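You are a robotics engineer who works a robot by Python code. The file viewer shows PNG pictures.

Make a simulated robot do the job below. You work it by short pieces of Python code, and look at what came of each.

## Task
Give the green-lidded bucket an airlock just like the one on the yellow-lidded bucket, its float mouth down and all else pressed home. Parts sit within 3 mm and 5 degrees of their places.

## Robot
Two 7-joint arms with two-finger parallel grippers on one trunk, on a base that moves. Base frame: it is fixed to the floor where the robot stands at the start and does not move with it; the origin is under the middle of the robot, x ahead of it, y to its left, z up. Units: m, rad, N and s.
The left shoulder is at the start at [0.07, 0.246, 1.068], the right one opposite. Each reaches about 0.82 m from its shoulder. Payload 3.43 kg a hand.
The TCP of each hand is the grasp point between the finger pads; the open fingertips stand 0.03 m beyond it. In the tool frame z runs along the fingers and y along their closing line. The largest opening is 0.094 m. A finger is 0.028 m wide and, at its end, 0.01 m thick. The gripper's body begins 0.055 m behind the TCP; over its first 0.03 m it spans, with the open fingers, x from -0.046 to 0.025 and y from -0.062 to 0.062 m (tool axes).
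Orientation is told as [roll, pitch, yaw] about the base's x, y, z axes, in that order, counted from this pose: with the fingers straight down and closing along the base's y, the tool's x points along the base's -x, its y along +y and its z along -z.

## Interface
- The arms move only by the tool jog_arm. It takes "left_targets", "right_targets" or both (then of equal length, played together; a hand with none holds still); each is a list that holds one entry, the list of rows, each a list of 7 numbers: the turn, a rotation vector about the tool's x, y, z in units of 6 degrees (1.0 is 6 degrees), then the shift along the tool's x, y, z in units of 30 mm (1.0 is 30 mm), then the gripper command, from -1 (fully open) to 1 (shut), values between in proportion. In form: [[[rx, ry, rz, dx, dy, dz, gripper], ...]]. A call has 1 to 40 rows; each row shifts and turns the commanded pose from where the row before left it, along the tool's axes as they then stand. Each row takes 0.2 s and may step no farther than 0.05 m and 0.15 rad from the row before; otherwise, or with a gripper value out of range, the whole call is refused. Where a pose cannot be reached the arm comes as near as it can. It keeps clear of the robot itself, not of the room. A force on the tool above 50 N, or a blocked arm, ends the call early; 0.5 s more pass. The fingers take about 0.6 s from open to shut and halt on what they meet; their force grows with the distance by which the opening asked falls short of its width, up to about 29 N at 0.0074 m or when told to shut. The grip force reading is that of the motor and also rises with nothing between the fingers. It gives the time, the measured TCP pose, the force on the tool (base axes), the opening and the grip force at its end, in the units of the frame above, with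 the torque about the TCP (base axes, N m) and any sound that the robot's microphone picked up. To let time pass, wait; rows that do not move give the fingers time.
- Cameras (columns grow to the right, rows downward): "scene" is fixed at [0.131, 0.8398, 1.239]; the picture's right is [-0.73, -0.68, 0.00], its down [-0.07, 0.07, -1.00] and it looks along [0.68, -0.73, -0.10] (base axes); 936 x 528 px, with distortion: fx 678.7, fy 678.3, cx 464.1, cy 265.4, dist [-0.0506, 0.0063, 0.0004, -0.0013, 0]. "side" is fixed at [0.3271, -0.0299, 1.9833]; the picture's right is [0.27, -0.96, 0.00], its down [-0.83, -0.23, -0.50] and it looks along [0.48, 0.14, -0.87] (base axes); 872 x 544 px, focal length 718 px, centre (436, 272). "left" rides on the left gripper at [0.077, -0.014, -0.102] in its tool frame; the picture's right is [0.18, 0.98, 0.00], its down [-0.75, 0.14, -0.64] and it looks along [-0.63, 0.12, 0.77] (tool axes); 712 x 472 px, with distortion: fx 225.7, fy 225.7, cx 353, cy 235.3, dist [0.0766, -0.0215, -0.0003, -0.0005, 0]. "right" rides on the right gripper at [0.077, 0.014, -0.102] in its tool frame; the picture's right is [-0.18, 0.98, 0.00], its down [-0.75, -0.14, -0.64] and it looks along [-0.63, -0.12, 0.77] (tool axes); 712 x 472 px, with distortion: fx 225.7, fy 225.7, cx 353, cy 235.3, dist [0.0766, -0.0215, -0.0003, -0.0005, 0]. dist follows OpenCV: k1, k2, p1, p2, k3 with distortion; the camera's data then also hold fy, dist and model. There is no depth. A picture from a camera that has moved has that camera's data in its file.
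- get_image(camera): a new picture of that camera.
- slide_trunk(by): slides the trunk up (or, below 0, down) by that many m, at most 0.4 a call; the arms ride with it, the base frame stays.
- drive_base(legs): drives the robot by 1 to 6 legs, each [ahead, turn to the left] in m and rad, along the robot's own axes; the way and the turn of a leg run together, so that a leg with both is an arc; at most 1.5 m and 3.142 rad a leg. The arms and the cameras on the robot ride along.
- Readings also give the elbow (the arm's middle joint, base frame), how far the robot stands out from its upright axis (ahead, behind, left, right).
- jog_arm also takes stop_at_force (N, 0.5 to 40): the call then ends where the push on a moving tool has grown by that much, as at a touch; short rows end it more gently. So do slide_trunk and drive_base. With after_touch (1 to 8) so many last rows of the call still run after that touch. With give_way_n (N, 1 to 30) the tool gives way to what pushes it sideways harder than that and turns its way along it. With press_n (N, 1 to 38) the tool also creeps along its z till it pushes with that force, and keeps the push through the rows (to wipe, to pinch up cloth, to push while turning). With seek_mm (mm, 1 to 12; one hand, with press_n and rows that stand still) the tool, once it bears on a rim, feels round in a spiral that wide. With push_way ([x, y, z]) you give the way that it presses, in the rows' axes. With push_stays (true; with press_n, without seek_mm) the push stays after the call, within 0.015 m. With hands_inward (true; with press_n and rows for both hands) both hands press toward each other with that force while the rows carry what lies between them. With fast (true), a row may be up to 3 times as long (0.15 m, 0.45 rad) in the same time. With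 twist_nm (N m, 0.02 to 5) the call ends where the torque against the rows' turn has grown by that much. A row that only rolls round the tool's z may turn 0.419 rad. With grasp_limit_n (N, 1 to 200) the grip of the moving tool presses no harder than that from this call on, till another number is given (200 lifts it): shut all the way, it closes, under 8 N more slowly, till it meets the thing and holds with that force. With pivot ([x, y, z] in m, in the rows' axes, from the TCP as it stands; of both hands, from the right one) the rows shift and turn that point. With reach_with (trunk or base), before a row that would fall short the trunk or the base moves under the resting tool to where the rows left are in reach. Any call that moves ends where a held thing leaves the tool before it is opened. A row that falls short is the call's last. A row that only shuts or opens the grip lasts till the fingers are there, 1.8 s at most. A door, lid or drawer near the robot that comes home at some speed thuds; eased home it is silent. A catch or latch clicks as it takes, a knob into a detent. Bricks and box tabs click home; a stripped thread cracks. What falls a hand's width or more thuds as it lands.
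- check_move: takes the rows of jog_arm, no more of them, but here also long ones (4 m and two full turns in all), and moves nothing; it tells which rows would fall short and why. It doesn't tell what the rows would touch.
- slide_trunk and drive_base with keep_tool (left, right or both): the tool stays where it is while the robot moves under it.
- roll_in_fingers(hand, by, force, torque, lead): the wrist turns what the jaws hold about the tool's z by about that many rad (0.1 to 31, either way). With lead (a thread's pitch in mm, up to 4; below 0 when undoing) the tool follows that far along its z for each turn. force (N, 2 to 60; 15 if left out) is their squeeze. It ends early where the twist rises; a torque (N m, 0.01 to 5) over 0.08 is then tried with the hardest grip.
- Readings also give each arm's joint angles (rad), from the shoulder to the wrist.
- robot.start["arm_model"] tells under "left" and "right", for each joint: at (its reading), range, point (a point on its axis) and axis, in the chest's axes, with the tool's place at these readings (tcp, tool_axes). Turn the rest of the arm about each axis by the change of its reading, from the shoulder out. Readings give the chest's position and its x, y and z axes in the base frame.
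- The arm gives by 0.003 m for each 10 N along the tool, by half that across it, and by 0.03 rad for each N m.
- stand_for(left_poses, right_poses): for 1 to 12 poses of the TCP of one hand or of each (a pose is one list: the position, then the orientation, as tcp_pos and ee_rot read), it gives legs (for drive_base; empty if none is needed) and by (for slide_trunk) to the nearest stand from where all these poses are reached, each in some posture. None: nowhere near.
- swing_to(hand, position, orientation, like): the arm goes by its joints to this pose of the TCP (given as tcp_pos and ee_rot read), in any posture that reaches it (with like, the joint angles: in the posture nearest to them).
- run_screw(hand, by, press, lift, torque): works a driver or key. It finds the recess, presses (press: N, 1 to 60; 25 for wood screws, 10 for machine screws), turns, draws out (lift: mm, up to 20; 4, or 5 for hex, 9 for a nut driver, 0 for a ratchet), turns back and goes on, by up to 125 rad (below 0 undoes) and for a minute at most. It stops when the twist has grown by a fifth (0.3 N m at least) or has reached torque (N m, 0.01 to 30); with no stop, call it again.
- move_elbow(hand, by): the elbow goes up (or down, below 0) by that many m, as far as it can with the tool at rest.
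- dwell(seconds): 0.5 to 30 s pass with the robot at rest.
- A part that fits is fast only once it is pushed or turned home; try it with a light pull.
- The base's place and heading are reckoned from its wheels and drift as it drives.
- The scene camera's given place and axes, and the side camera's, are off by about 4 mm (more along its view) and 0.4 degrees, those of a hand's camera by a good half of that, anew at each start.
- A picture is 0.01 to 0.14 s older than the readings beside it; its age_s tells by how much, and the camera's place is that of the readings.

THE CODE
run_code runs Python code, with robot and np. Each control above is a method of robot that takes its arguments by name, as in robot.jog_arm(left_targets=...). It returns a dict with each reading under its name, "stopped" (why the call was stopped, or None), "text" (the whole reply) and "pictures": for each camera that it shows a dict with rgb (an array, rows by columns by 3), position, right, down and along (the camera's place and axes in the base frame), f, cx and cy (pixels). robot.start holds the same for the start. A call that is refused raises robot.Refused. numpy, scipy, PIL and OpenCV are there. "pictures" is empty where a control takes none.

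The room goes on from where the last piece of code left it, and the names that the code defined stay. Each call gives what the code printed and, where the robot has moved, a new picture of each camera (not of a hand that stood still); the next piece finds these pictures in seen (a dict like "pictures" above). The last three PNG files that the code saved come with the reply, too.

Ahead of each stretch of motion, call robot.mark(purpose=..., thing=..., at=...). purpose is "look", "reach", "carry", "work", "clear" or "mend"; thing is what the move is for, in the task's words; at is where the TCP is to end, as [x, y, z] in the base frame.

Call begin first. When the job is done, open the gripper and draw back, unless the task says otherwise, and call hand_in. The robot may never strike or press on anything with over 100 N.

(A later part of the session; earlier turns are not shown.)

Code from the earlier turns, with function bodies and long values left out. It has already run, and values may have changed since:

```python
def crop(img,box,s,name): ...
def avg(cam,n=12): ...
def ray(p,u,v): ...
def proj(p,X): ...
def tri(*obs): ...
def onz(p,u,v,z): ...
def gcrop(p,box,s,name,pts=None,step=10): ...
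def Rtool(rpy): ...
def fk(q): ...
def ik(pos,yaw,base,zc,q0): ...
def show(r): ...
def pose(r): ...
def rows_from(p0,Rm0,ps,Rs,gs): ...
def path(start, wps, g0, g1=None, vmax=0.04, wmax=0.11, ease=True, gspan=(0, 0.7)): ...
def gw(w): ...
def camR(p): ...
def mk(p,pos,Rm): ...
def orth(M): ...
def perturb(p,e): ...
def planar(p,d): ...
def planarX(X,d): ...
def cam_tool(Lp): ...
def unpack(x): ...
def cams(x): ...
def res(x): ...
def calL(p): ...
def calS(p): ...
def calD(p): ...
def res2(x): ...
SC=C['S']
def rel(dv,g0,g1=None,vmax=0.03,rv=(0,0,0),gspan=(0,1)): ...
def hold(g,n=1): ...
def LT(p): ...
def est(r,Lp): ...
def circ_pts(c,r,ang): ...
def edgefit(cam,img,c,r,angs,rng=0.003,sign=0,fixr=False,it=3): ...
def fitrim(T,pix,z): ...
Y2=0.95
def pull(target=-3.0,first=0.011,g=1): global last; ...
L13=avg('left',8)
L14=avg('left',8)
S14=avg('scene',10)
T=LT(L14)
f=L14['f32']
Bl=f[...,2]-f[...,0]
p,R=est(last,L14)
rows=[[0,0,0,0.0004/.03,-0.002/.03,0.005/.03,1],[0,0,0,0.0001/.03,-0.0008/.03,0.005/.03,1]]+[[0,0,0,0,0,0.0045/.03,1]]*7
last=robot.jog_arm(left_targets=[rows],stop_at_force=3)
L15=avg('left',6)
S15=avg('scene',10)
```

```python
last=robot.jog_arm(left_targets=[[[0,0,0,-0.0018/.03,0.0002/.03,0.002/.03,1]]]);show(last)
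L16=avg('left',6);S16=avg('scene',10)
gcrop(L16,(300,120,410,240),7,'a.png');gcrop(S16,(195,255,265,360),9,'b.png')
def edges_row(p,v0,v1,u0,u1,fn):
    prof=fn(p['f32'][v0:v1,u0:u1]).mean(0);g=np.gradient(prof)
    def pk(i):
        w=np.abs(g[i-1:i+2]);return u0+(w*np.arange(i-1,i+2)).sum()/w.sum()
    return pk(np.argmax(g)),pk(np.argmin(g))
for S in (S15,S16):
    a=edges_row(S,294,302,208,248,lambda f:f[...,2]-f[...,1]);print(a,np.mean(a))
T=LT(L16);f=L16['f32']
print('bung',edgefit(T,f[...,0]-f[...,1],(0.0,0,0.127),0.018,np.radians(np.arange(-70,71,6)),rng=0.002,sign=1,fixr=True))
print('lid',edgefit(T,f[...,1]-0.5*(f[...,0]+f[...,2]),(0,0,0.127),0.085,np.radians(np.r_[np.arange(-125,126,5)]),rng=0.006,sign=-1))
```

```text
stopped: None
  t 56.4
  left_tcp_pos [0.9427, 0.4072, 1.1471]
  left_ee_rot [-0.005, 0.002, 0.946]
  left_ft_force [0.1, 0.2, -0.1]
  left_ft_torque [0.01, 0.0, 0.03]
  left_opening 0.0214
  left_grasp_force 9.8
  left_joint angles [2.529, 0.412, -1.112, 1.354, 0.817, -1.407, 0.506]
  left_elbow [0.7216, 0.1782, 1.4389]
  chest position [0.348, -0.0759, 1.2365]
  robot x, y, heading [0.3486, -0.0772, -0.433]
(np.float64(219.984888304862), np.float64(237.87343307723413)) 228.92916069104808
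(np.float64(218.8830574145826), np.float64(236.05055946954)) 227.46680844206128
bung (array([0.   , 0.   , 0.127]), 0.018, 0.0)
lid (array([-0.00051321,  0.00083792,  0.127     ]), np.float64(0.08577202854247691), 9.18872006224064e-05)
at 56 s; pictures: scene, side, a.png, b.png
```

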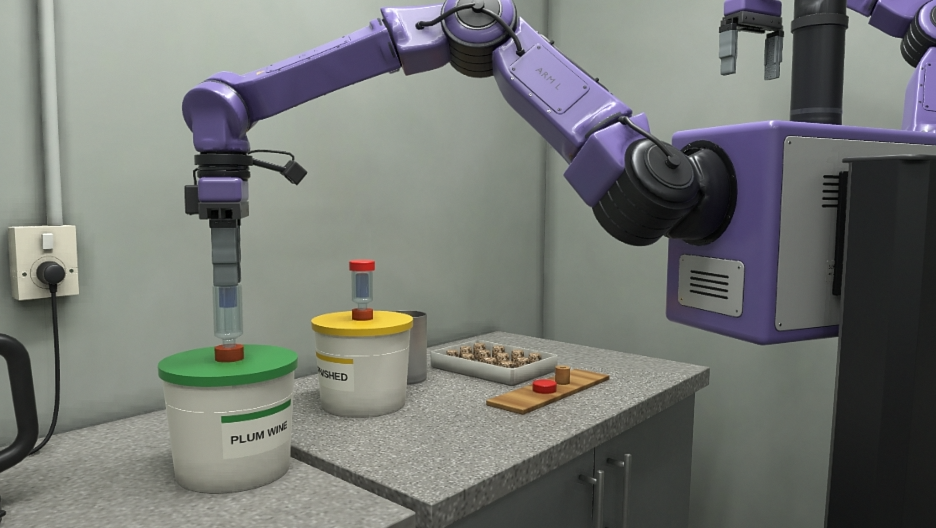

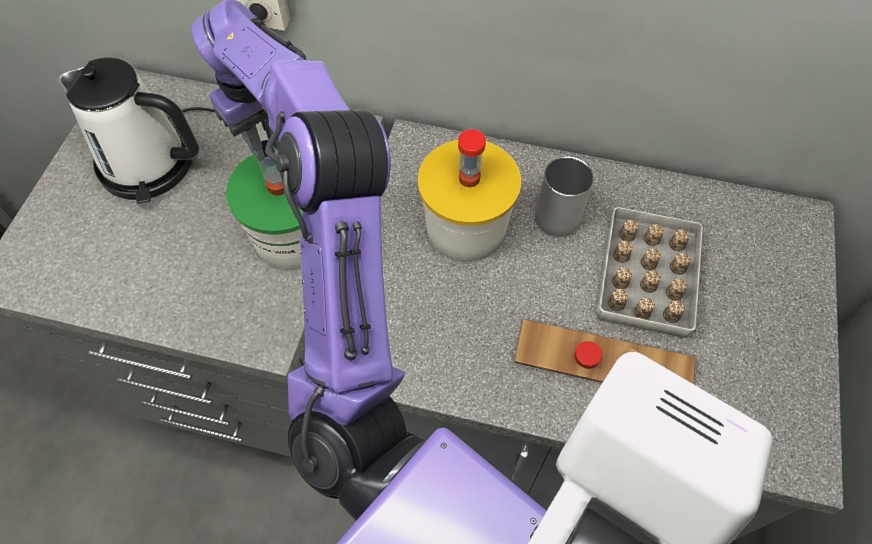

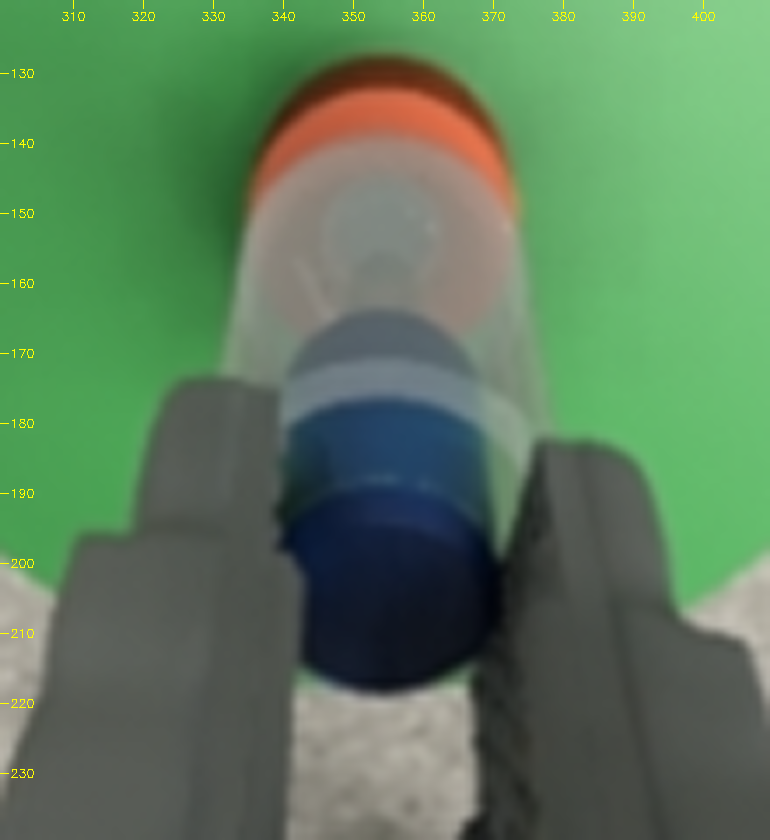

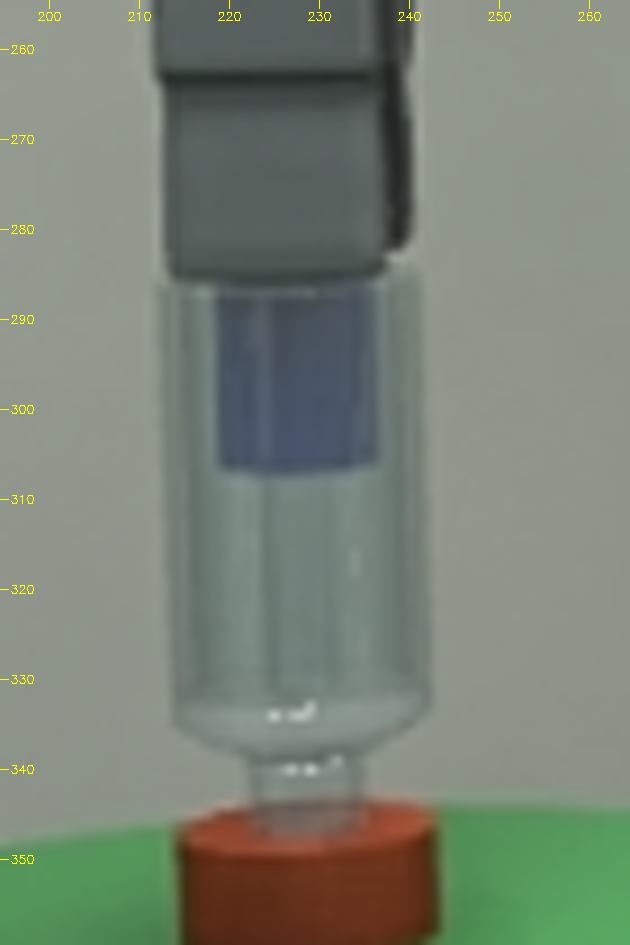

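```python
robot.mark(purpose='clear',thing='blue float',at=[0.9427,0.4072,1.1471])
last=robot.jog_arm(left_targets=[hold(gw(0.036),2)]);show(last);print([l for l in last['text'].split('\n') if 'heard' in l])
L17=avg('left',6);S17=avg('scene',10)
gcrop(L17,(300,120,410,240),7,'a.png');gcrop(S17,(195,255,265,360),9,'b.png')
```

```text
stopped: None
  t 57.2
  left_tcp_pos [0.9429, 0.4072, 1.1468]
  left_ee_rot [-0.005, 0.002, 0.946]
  left_ft_force [0.3, -0.5, 0.2]
  left_ft_torque [0.01, -0.02, -0.01]
  left_opening 0.0366
  left_grasp_force 0.1
  left_joint angles [2.529, 0.412, -1.112, 1.353, 0.817, -1.407, 0.506]
  left_elbow [0.7199, 0.1768, 1.4375]
  chest position [0.3479, -0.076, 1.2365]
  robot x, y, heading [0.3486, -0.0772, -0.433]
[]
at 57 s; pictures: scene, left, side, a.png, b.png
```

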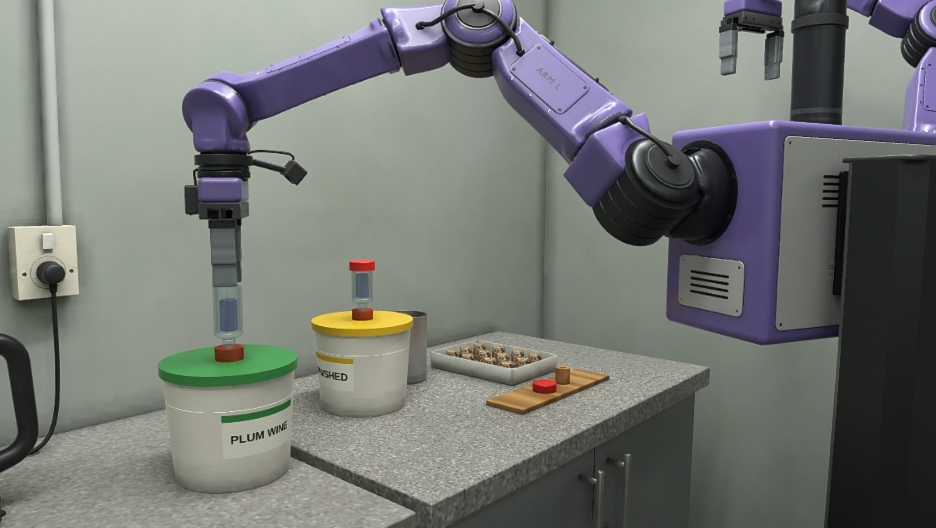

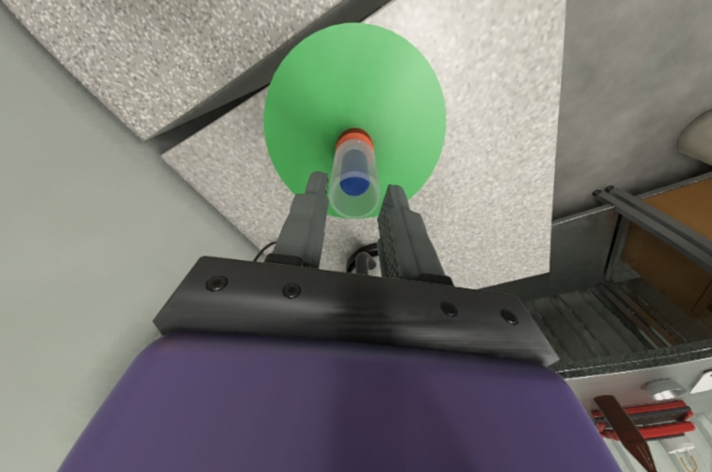

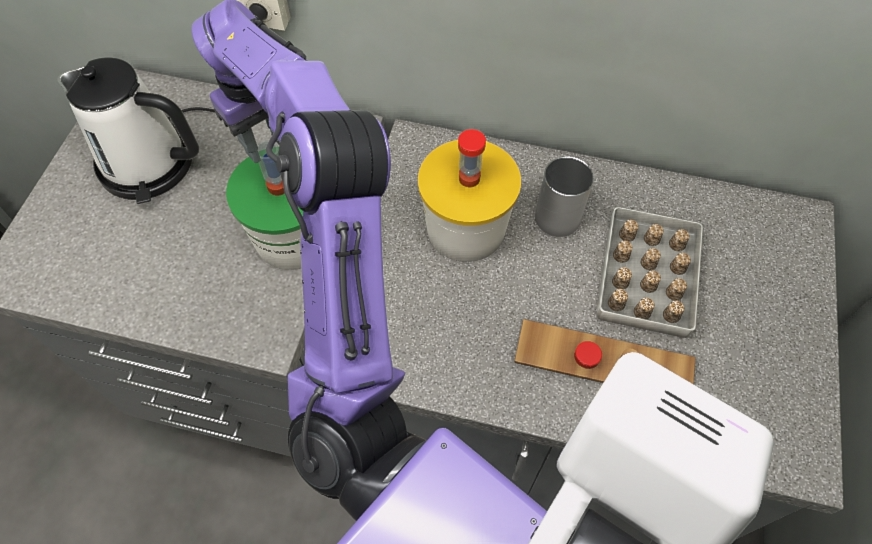

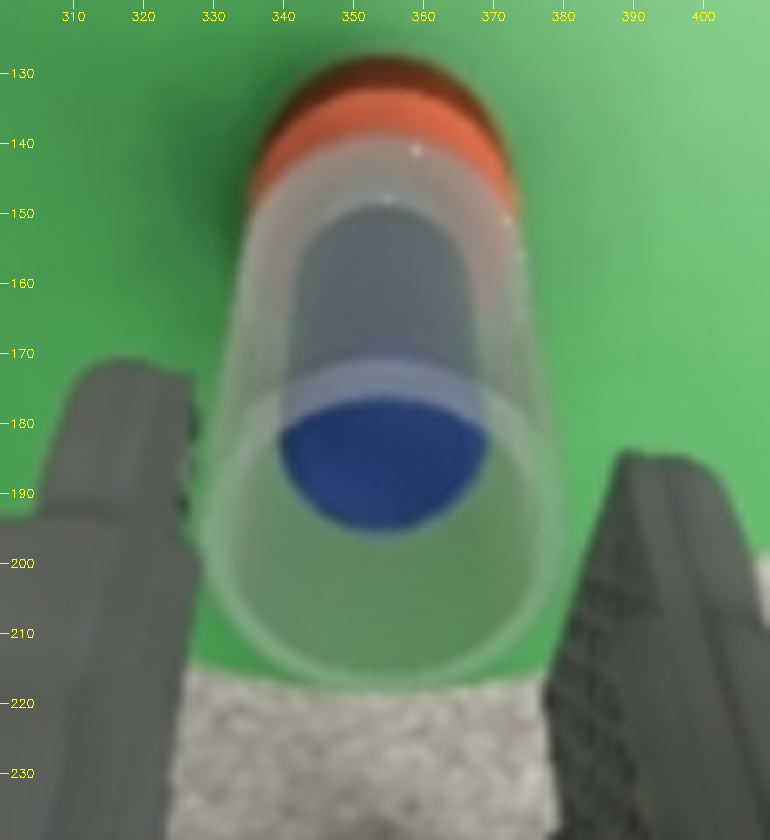

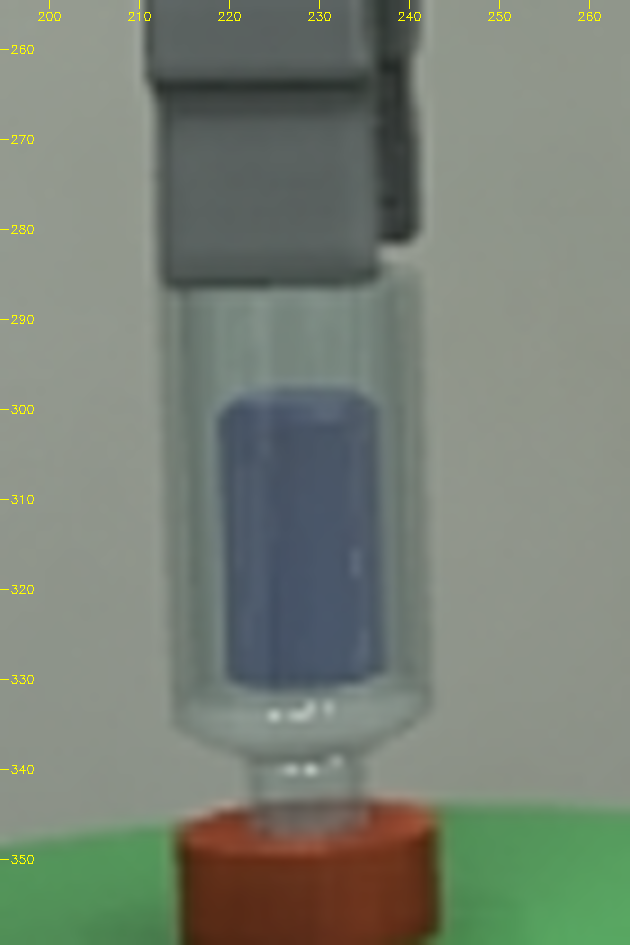

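```python
rows=path(est(last,L17),[((0.935,0.39,1.172),(0,0,0.9)),((0.90,0.29,1.17),(0,0,0.6)),((0.855,0.03,1.08),(0,0,-0.45)),((0.843,-0.13,0.99),(0,0,-1.1)),((0.8418,-0.1502,0.955),(0,0,-1.2))],gw(0.036),gw(0.064),vmax=0.042,wmax=0.125,gspan=(0.15,0.7))
print(len(rows),robot.check_move(left_targets=[rows])['text'])
robot.mark(purpose='reach',thing='red airlock cap',at=[0.8418,-0.1502,0.955])
last=robot.jog_arm(left_targets=[rows],grasp_limit_n=200);show(last)
L18=avg('left',8);S18=avg('scene',10)
gcrop(L18,(290,110,420,240),7,'a.png');gcrop(S18,(500,330,590,410),9,'b.png');gcrop(S18,(190,270,270,375),9,'c.png')
T=LT(L18);f=L18['f32'];p,R=est(last,L18);zc=p[2]-0.8953;print(p,zc)
print('top far',edgefit(T,f[...,0]-f[...,1],(0,0,zc),0.0216,np.radians(np.arange(100,261,6)),rng=0.005,sign=-1))
print('base near',edgefit(T,f[...,0]-1.4*f[...,1],(0,0,zc+0.015),0.0216,np.radians(np.arange(-70,71,6)),rng=0.005,sign=-1))
print(proj(SC,np.array([p+R@[0,0,0.0294],p+R@[0,0,zc]])))
```

```text
20 every row is in reach
stopped: None
  t 61.8
  left_tcp_pos [0.8439, -0.1502, 0.9546]
  left_ee_rot [-0.003, 0.005, -1.196]
  left_ft_force [0.4, 0.1, 0.7]
  left_ft_torque [0.01, 0.02, -0.02]
  left_opening 0.0642
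  left_grasp_force 0.1
  left_joint angles [2.372, -0.236, 0.134, 1.815, 0.304, -0.627, -0.456]
  left_elbow [0.683, -0.0402, 1.421]
  chest position [0.3479, -0.0758, 1.2365]
  robot x, y, heading [0.3486, -0.0772, -0.433]
[ 0.84402197 -0.15031084  0.95458536] 0.059285355545097285
top far (array([8.67316310e-05, 1.36118086e-04, 5.92853555e-02]), np.float64(0.021187399675879265), 7.641531397718435e-05)
base near (array([ 7.51494273e-04, -3.22377283e-05,  7.42853555e-02]), np.float64(0.020667920715385518), 8.099975600635995e-05)
[[544.33599969 366.04185222]
 [544.02645527 382.18385088]]
at 62 s; pictures: scene, left, side, a.png, b.png, c.png
```

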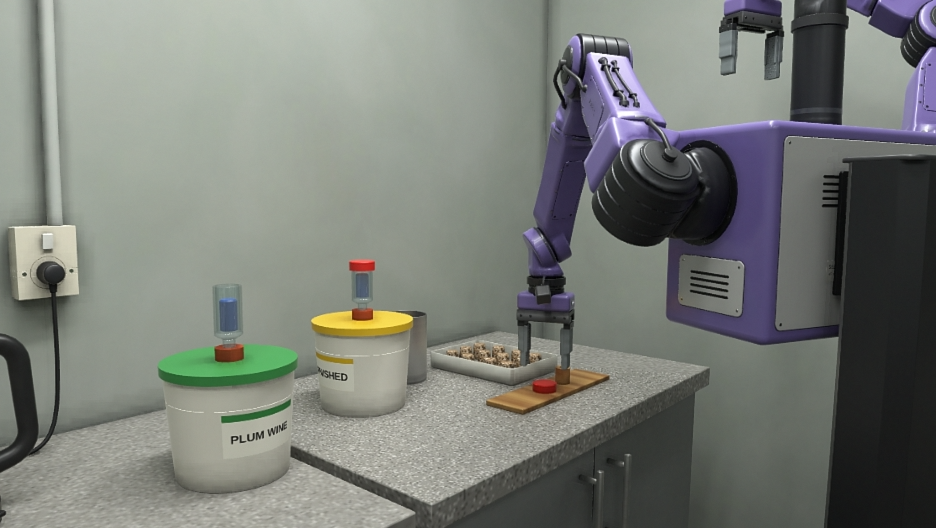

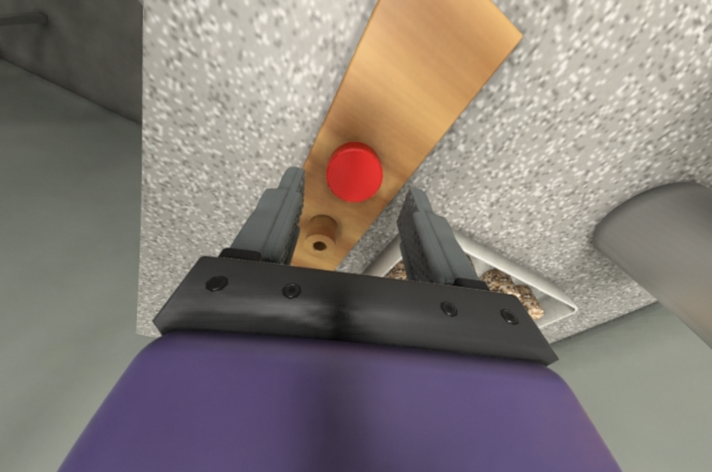

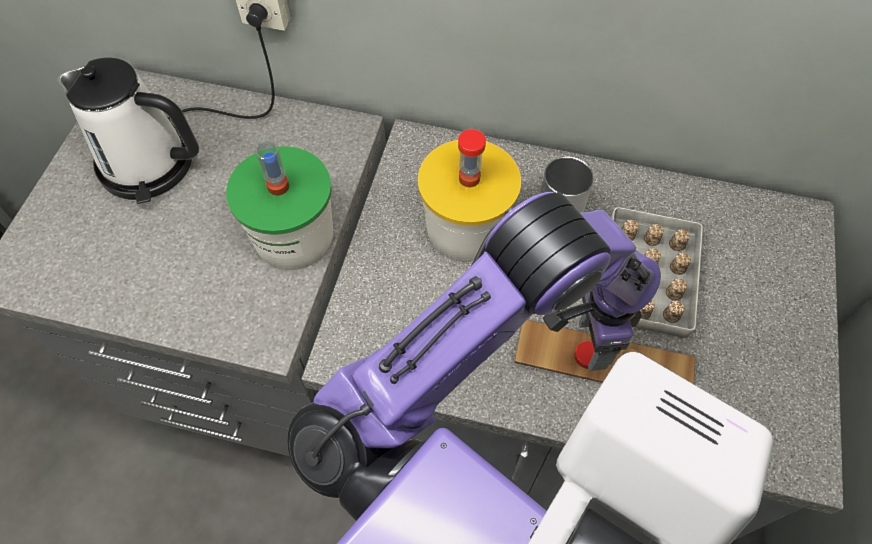

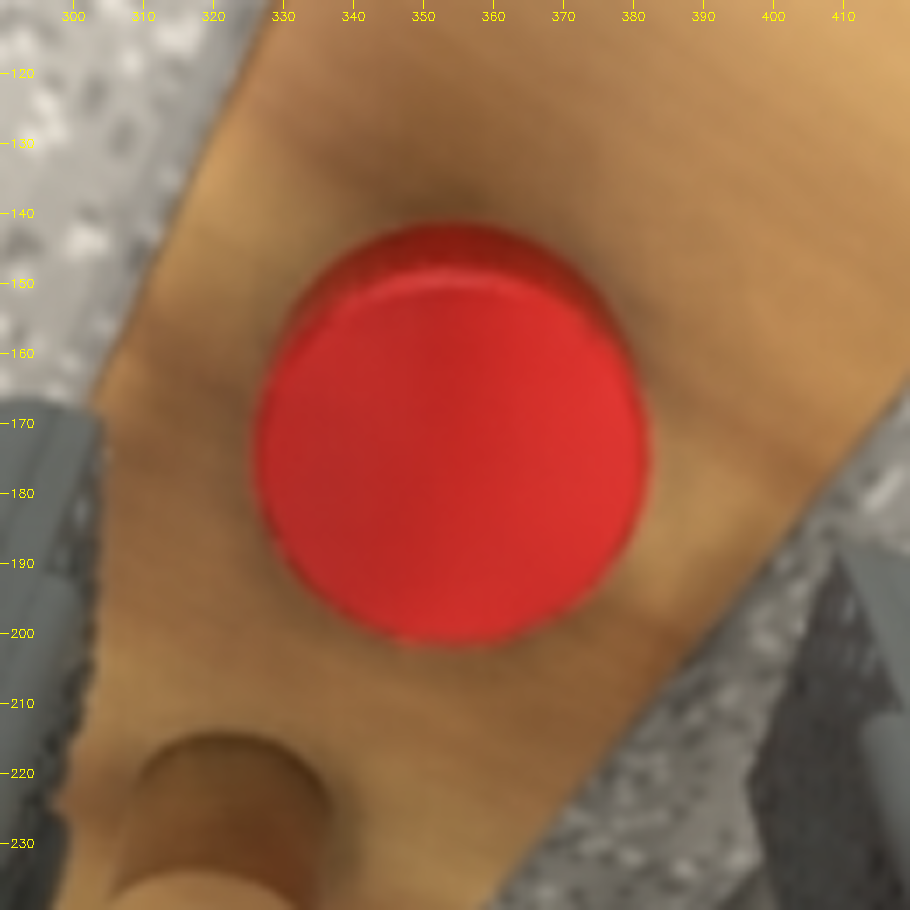

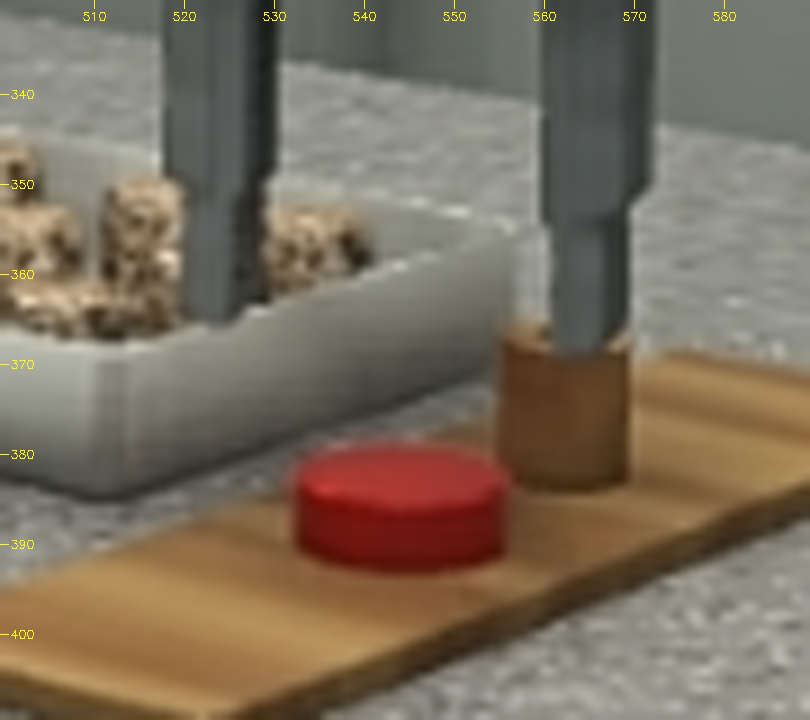

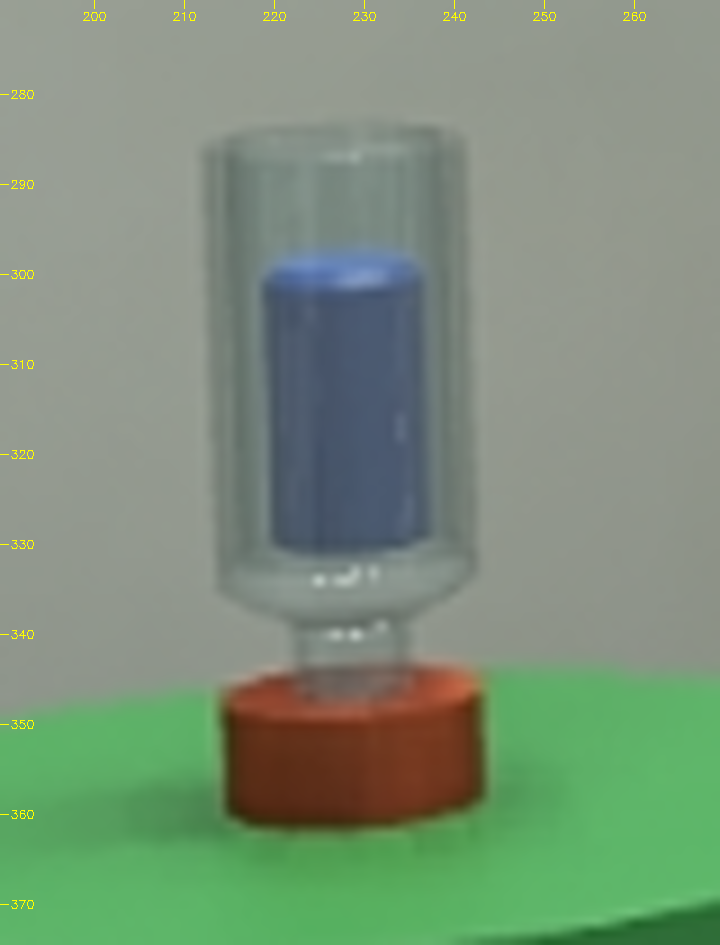

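```python
robot.mark(purpose='reach',thing='red airlock cap',at=[0.844,-0.150,0.9125])
rows=rel([0.0002,0,0.042],gw(0.064),gw(0.055),vmax=0.02)+hold(gw(0.055))+hold(1,2)
last=robot.jog_arm(left_targets=[rows]);show(last)
L19=avg('left',8);S19=avg('scene',8)
gcrop(L19,(290,140,420,260),7,'a.png');gcrop(S19,(510,350,580,405),11,'b.png')
```

```text
stopped: None
  t 63.8
  left_tcp_pos [0.8422, -0.1493, 0.9137]
  left_ee_rot [-0.003, 0.0, -1.202]
  left_ft_force [0.3, -0.1, 0.9]
  left_ft_torque [0.02, 0.0, 0.01]
  left_opening 0.0427
  left_grasp_force 29.2
  left_joint angles [2.251, -0.246, 0.119, 1.777, 0.274, -0.529, -0.487]
  left_elbow [0.6998, -0.0513, 1.3907]
  chest position [0.3478, -0.0762, 1.2365]
  robot x, y, heading [0.3486, -0.0772, -0.433]
at 64 s; pictures: scene, left, side, a.png, b.png
```

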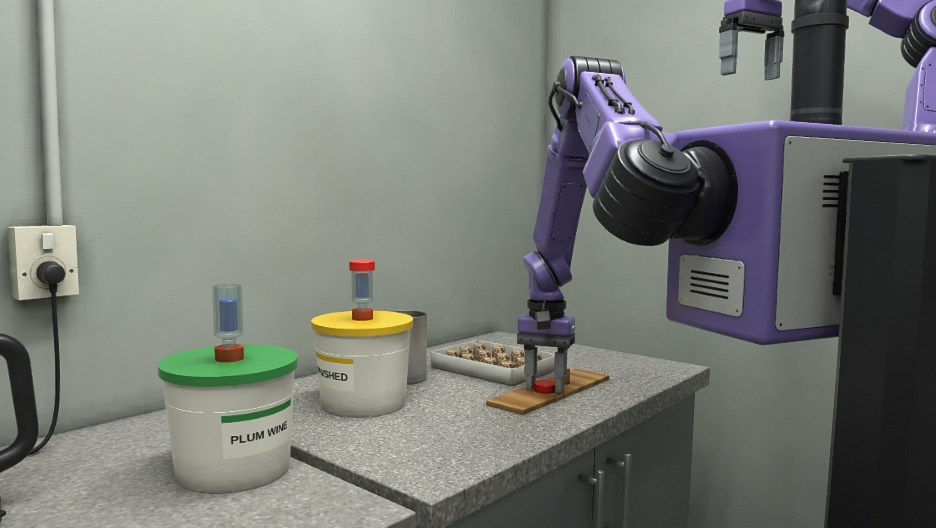

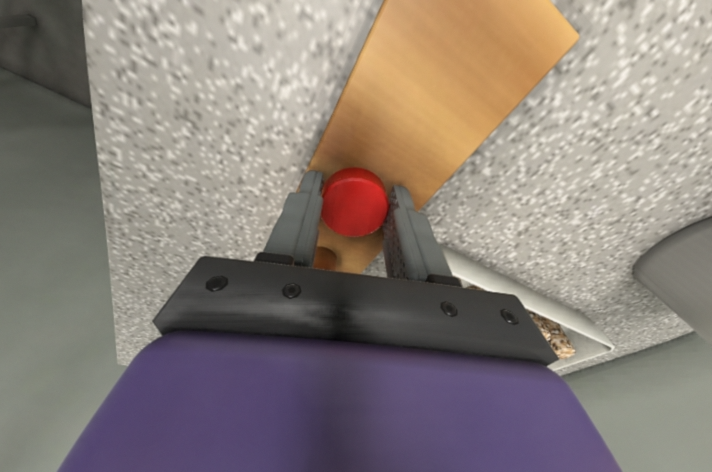

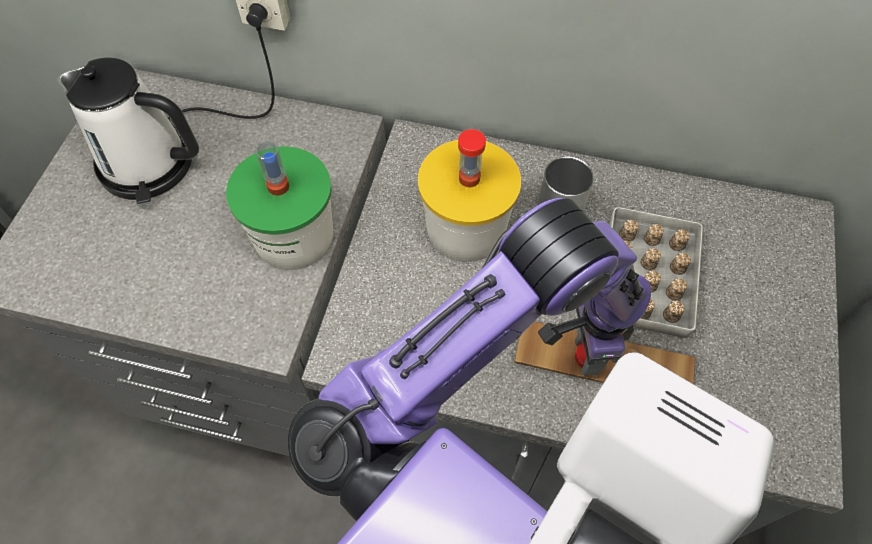

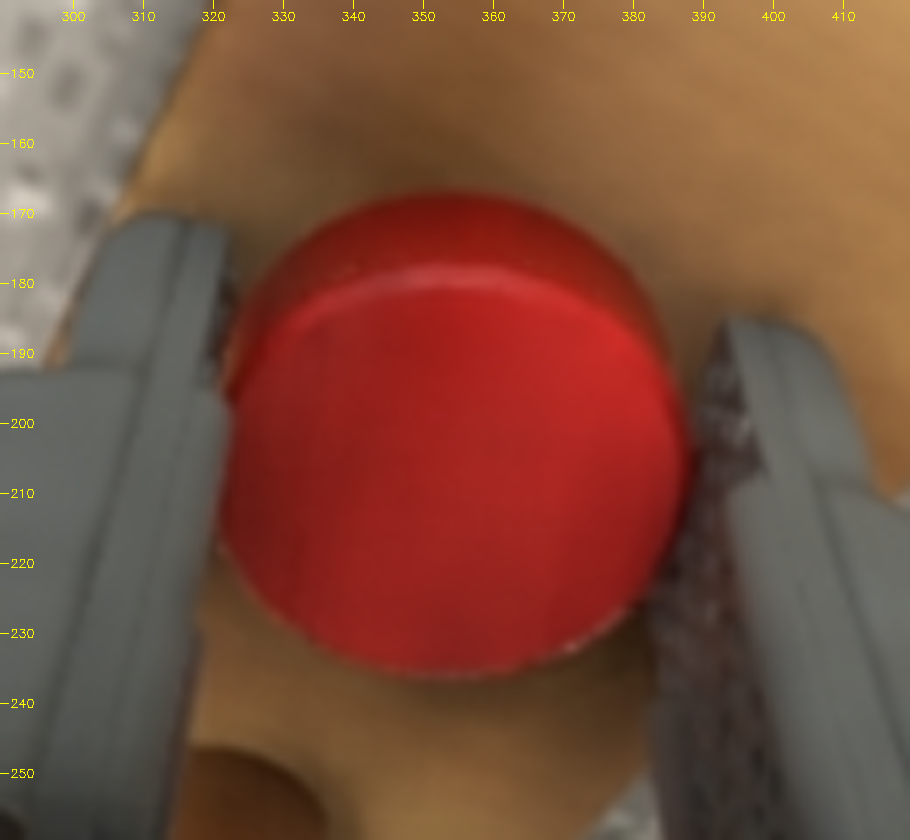

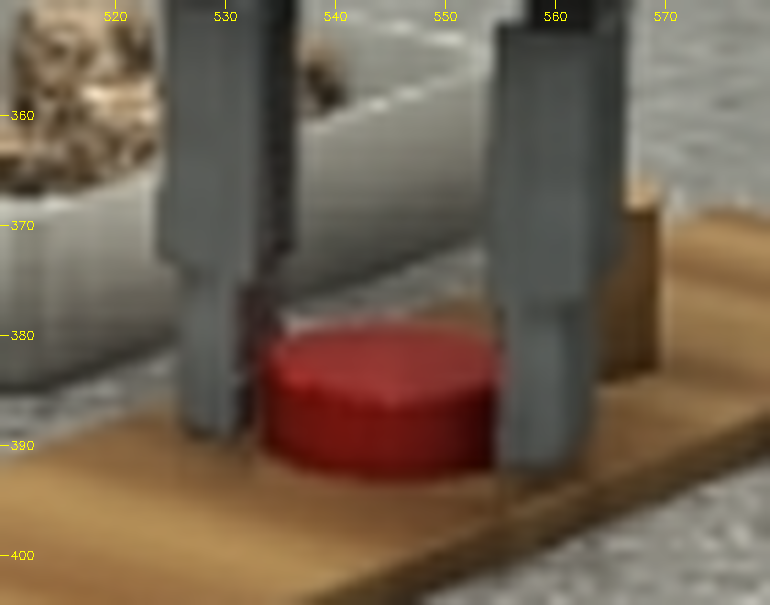

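```python
rows=path(est(last,L19),[((0.843,-0.145,0.96),(0,0,-1.18)),((0.86,0.05,1.10),(0,0,-0.55)),((0.915,0.32,1.18),(0,0,0.25)),((0.942,0.4062,1.164),(0,0,0.45))],1,vmax=0.04)
print(len(rows),robot.check_move(left_targets=[rows])['text'])
robot.mark(purpose='carry',thing='red cap to the airlock body',at=[0.942,0.4062,1.164])
last=robot.jog_arm(left_targets=[rows]);show(last)
L20=avg('left',8);S20=avg('scene',10)
gcrop(L20,(300,110,410,250),7,'a.png');gcrop(S20,(190,235,270,360),8,'b.png')
print(cam_tool(L20)[0])
```

```text
20 every row is in reach
stopped: None
  t 68.4
  left_tcp_pos [0.9408, 0.405, 1.1644]
  left_ee_rot [0.0, -0.004, 0.448]
  left_ft_force [0.8, 1.0, 0.2]
  left_ft_torque [0.0, -0.01, 0.01]
  left_opening 0.0427
  left_grasp_force 29.0
  left_joint angles [2.601, 0.414, -1.087, 1.349, 0.728, -1.421, 0.066]
  left_elbow [0.7075, 0.1843, 1.4479]
  chest position [0.3478, -0.0762, 1.2364]
  robot x, y, heading [0.3486, -0.0772, -0.433]
[0.94045206 0.40469012 1.16421236]
at 68 s; pictures: scene, left, side, a.png, b.png
```

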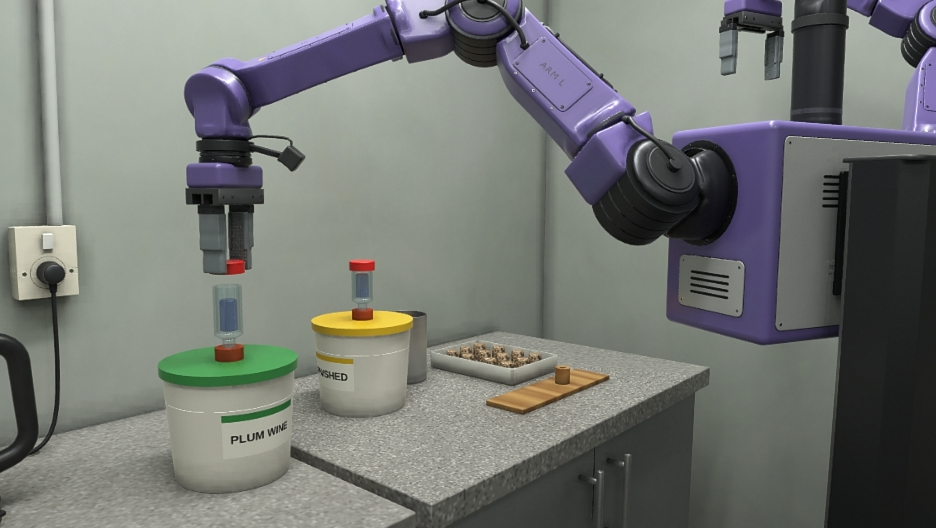

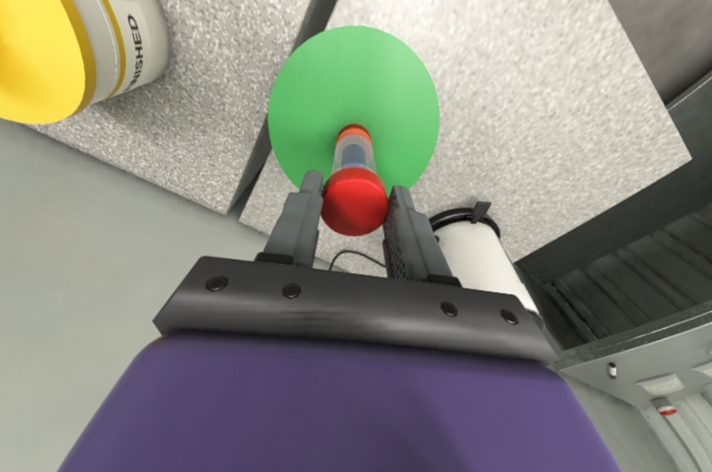

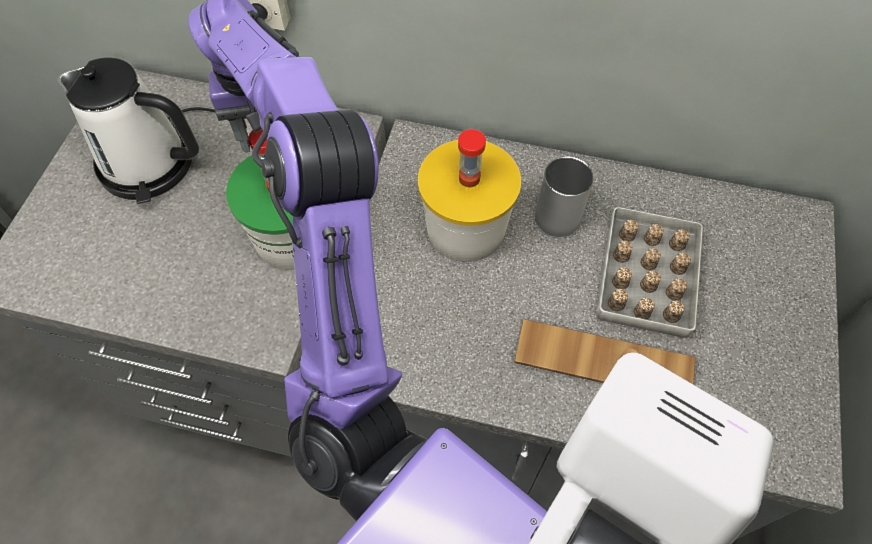

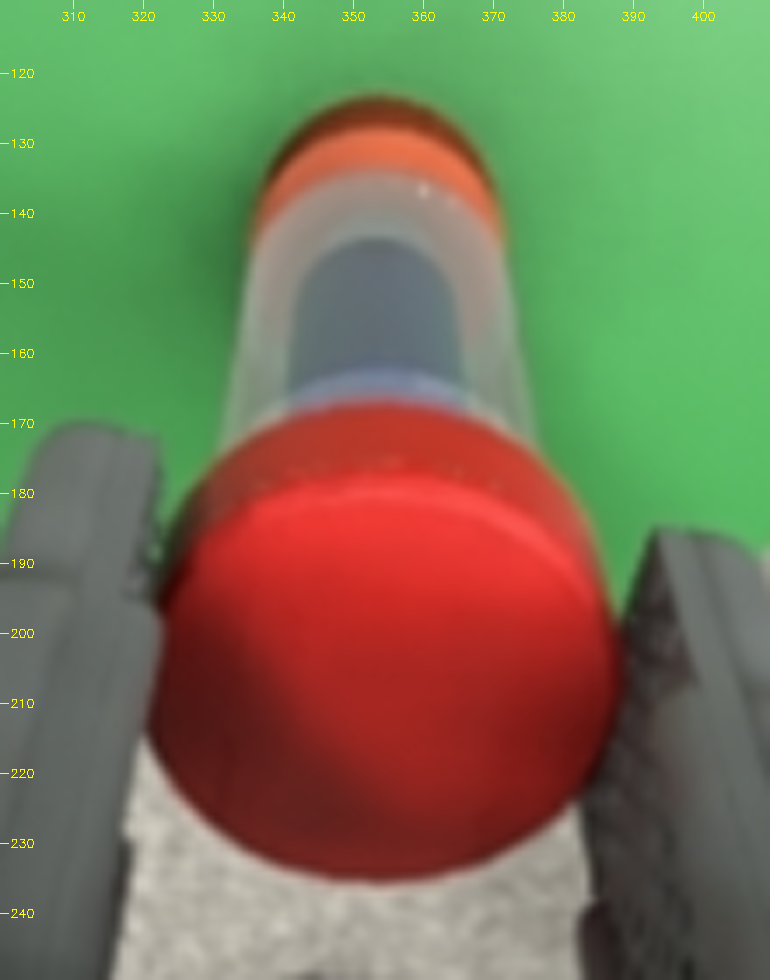

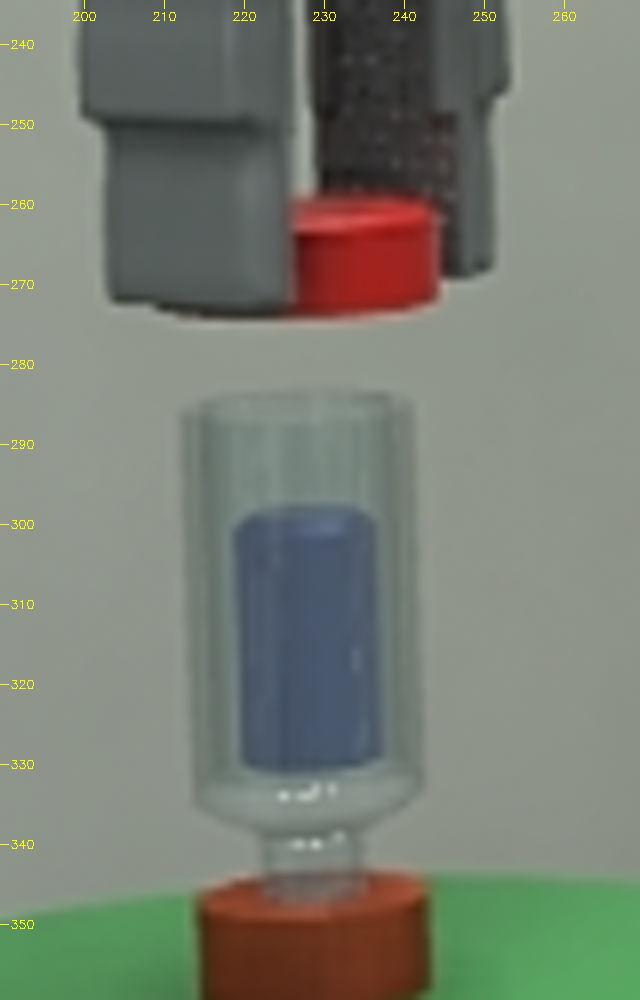

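```python
T=LT(L20);f=L20['f32'];RG=f[...,0]-f[...,1]
print('cap near',edgefit(T,RG,(0,0.0,0.0328),0.0216,np.radians(np.arange(-65,66,5)),rng=0.003,sign=-1,fixr=True))
print('cap far',edgefit(T,f[...,1],(0,0.0,0.0188),0.0216,np.radians(np.arange(120,241,5)),rng=0.003,sign=1,fixr=True))
print('lid',edgefit(T,f[...,1]-0.5*(f[...,0]+f[...,2]),(0,0,0.1432),0.085,np.radians(np.r_[np.arange(-125,126,5)]),rng=0.006,sign=-1))
print('rim edge',onz(T,354,162.2,0.0488),onz(T,331,173,0.05),onz(T,376.7,173,0.05))
p,R=est(last,L20)
print(proj(SC,np.array([p+R@[0,0,0.0294],p+R@[0,0.0,0.0328],p+R@[0,0,0.0488],p+R@[0.001,0,0.0488],p+R@[0,0.001,0.0488]])))
S=S20['f32'];prof=(S[265:270,236:250,0]-S[265:270,236:250,1]).mean(0);print(prof.round())
prof=S[288:296,206:247].mean((0,2));print(prof.round())
```

```text
cap near (array([-0.00184134,  0.00017166,  0.0328    ]), 0.0216, 4.765427512408785e-05)
cap far (array([-0.00225871,  0.0001692 ,  0.0188    ]), 0.0216, 7.196866734691942e-05)
lid (array([-1.10391089e-03,  1.27006548e-04,  1.43200000e-01]), np.float64(0.08548596869884188), 8.947111275489639e-05)
rim edge [ 0.01580134 -0.0029015   0.0488    ] [ 0.0046984  -0.01730205  0.05      ] [0.01065654 0.01440257 0.05      ]
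[[227.29813316 270.73176286]
 [227.37078623 273.38481306]
 [227.71630771 285.83920678]
 [228.38075901 285.87908654]
 [227.23092705 285.9402792 ]]
[128. 127. 126. 124. 122. 119. 112.  96.  65.  30.   7.  -2.  -5.  -6.]
[146. 146. 146. 146. 146. 147. 135. 119. 122. 107. 110. 116. 120. 128.
 126. 127. 127. 132. 134. 127. 124. 124. 126. 129. 130. 127. 128. 129.
 123. 127. 121. 117. 111. 116. 120. 125. 142. 145. 144. 144. 144.]
at 68 s; pictures: none, as the robot has not moved
```

```python
robot.mark(purpose='carry',thing='red cap onto the airlock body',at=[0.941,0.405,1.151])
last=robot.jog_arm(left_targets=[[[0,0,0,0,0,0.007/.03,1],[0,0,0,0,0,0.006/.03,1]]]);show(last)
L21=avg('left',8);S21=avg('scene',10)
gcrop(S21,(195,250,265,320),12,'b.png')
T=LT(L21);f=L21['f32'];zl=0.1432-(1.1643-last['left_tcp_pos'][2])
print('lid',edgefit(T,f[...,1]-0.5*(f[...,0]+f[...,2]),(0,0,zl),0.085,np.radians(np.r_[np.arange(-125,126,5)]),rng=0.006,sign=-1))
S=S21['f32'];prof=(S[275:280,236:250,0]-S[275:280,236:250,1]).mean(0);print(prof.round())
```

```text
stopped: None
  t 69.1
  left_tcp_pos [0.94, 0.4066, 1.1532]
  left_ee_rot [-0.002, -0.004, 0.448]
  left_ft_force [0.0, -0.2, 1.0]
  left_ft_torque [0.0, 0.01, 0.03]
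  left_opening 0.0427
  left_grasp_force 29.0
  left_joint angles [2.59, 0.421, -1.079, 1.368, 0.723, -1.382, 0.047]
  left_elbow [0.7119, 0.1843, 1.4479]
  chest position [0.3481, -0.076, 1.2364]
  robot x, y, heading [0.3486, -0.0772, -0.433]
lid (array([-0.00187922,  0.00072679,  0.1321    ]), np.float64(0.0858627341330093), 7.404533540467106e-05)
[127. 128. 128. 127. 126. 123. 120. 111.  92.  59.  25.   4.  -4.  -6.]
at 69 s; pictures: scene, left, side, b.png
```

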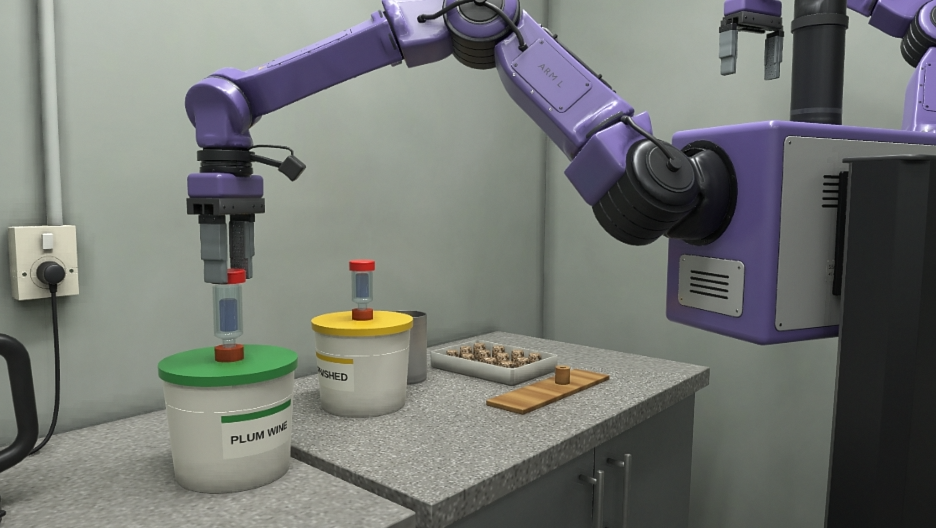

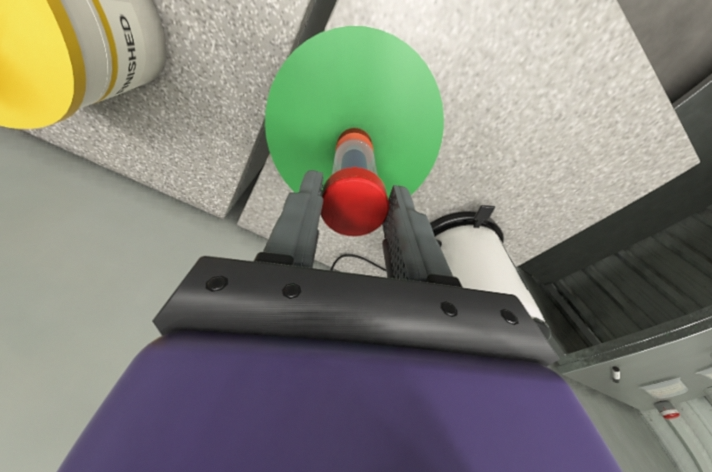

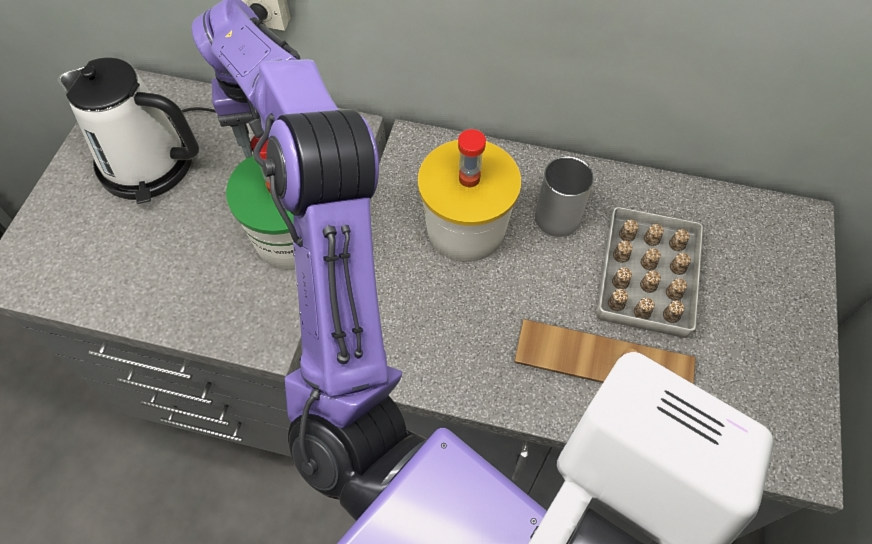

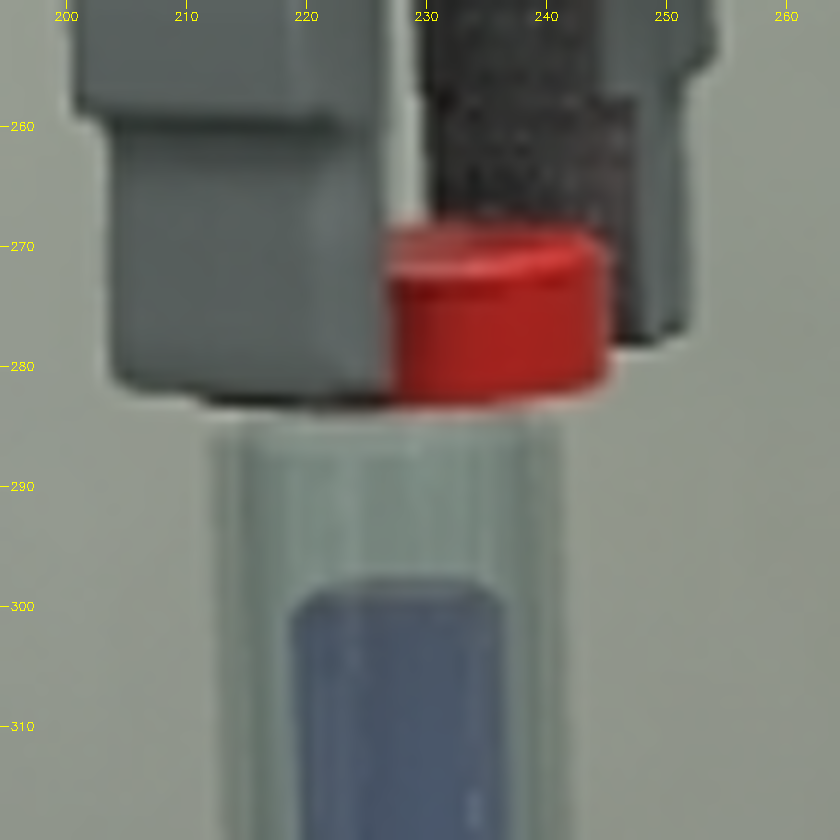

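```python
rows=[[0,0,0,-0.0006/.03,0.0006/.03,0.002/.03,1]]+[[0,0,0,0,0,0.003/.03,1]]*4
last=robot.jog_arm(left_targets=[rows],stop_at_force=4);show(last);print([l for l in last['text'].split('\n') if 'heard' in l])
S22=avg('scene',8);gcrop(S22,(195,255,265,325),12,'b.png')
```

```text
stopped: None
  t 70.6
  left_tcp_pos [0.9409, 0.4074, 1.1394]
  left_ee_rot [-0.002, -0.004, 0.448]
  left_ft_force [-0.7, 0.0, -1.0]
  left_ft_torque [0.05, 0.03, 0.01]
  left_opening 0.0427
  left_grasp_force 29.0
  left_joint angles [2.574, 0.435, -1.07, 1.379, 0.716, -1.346, 0.028]
  left_elbow [0.7137, 0.1863, 1.441]
  chest position [0.3481, -0.0759, 1.2364]
  robot x, y, heading [0.3486, -0.0772, -0.433]
[]
at 71 s; pictures: scene, left, side, b.png
```

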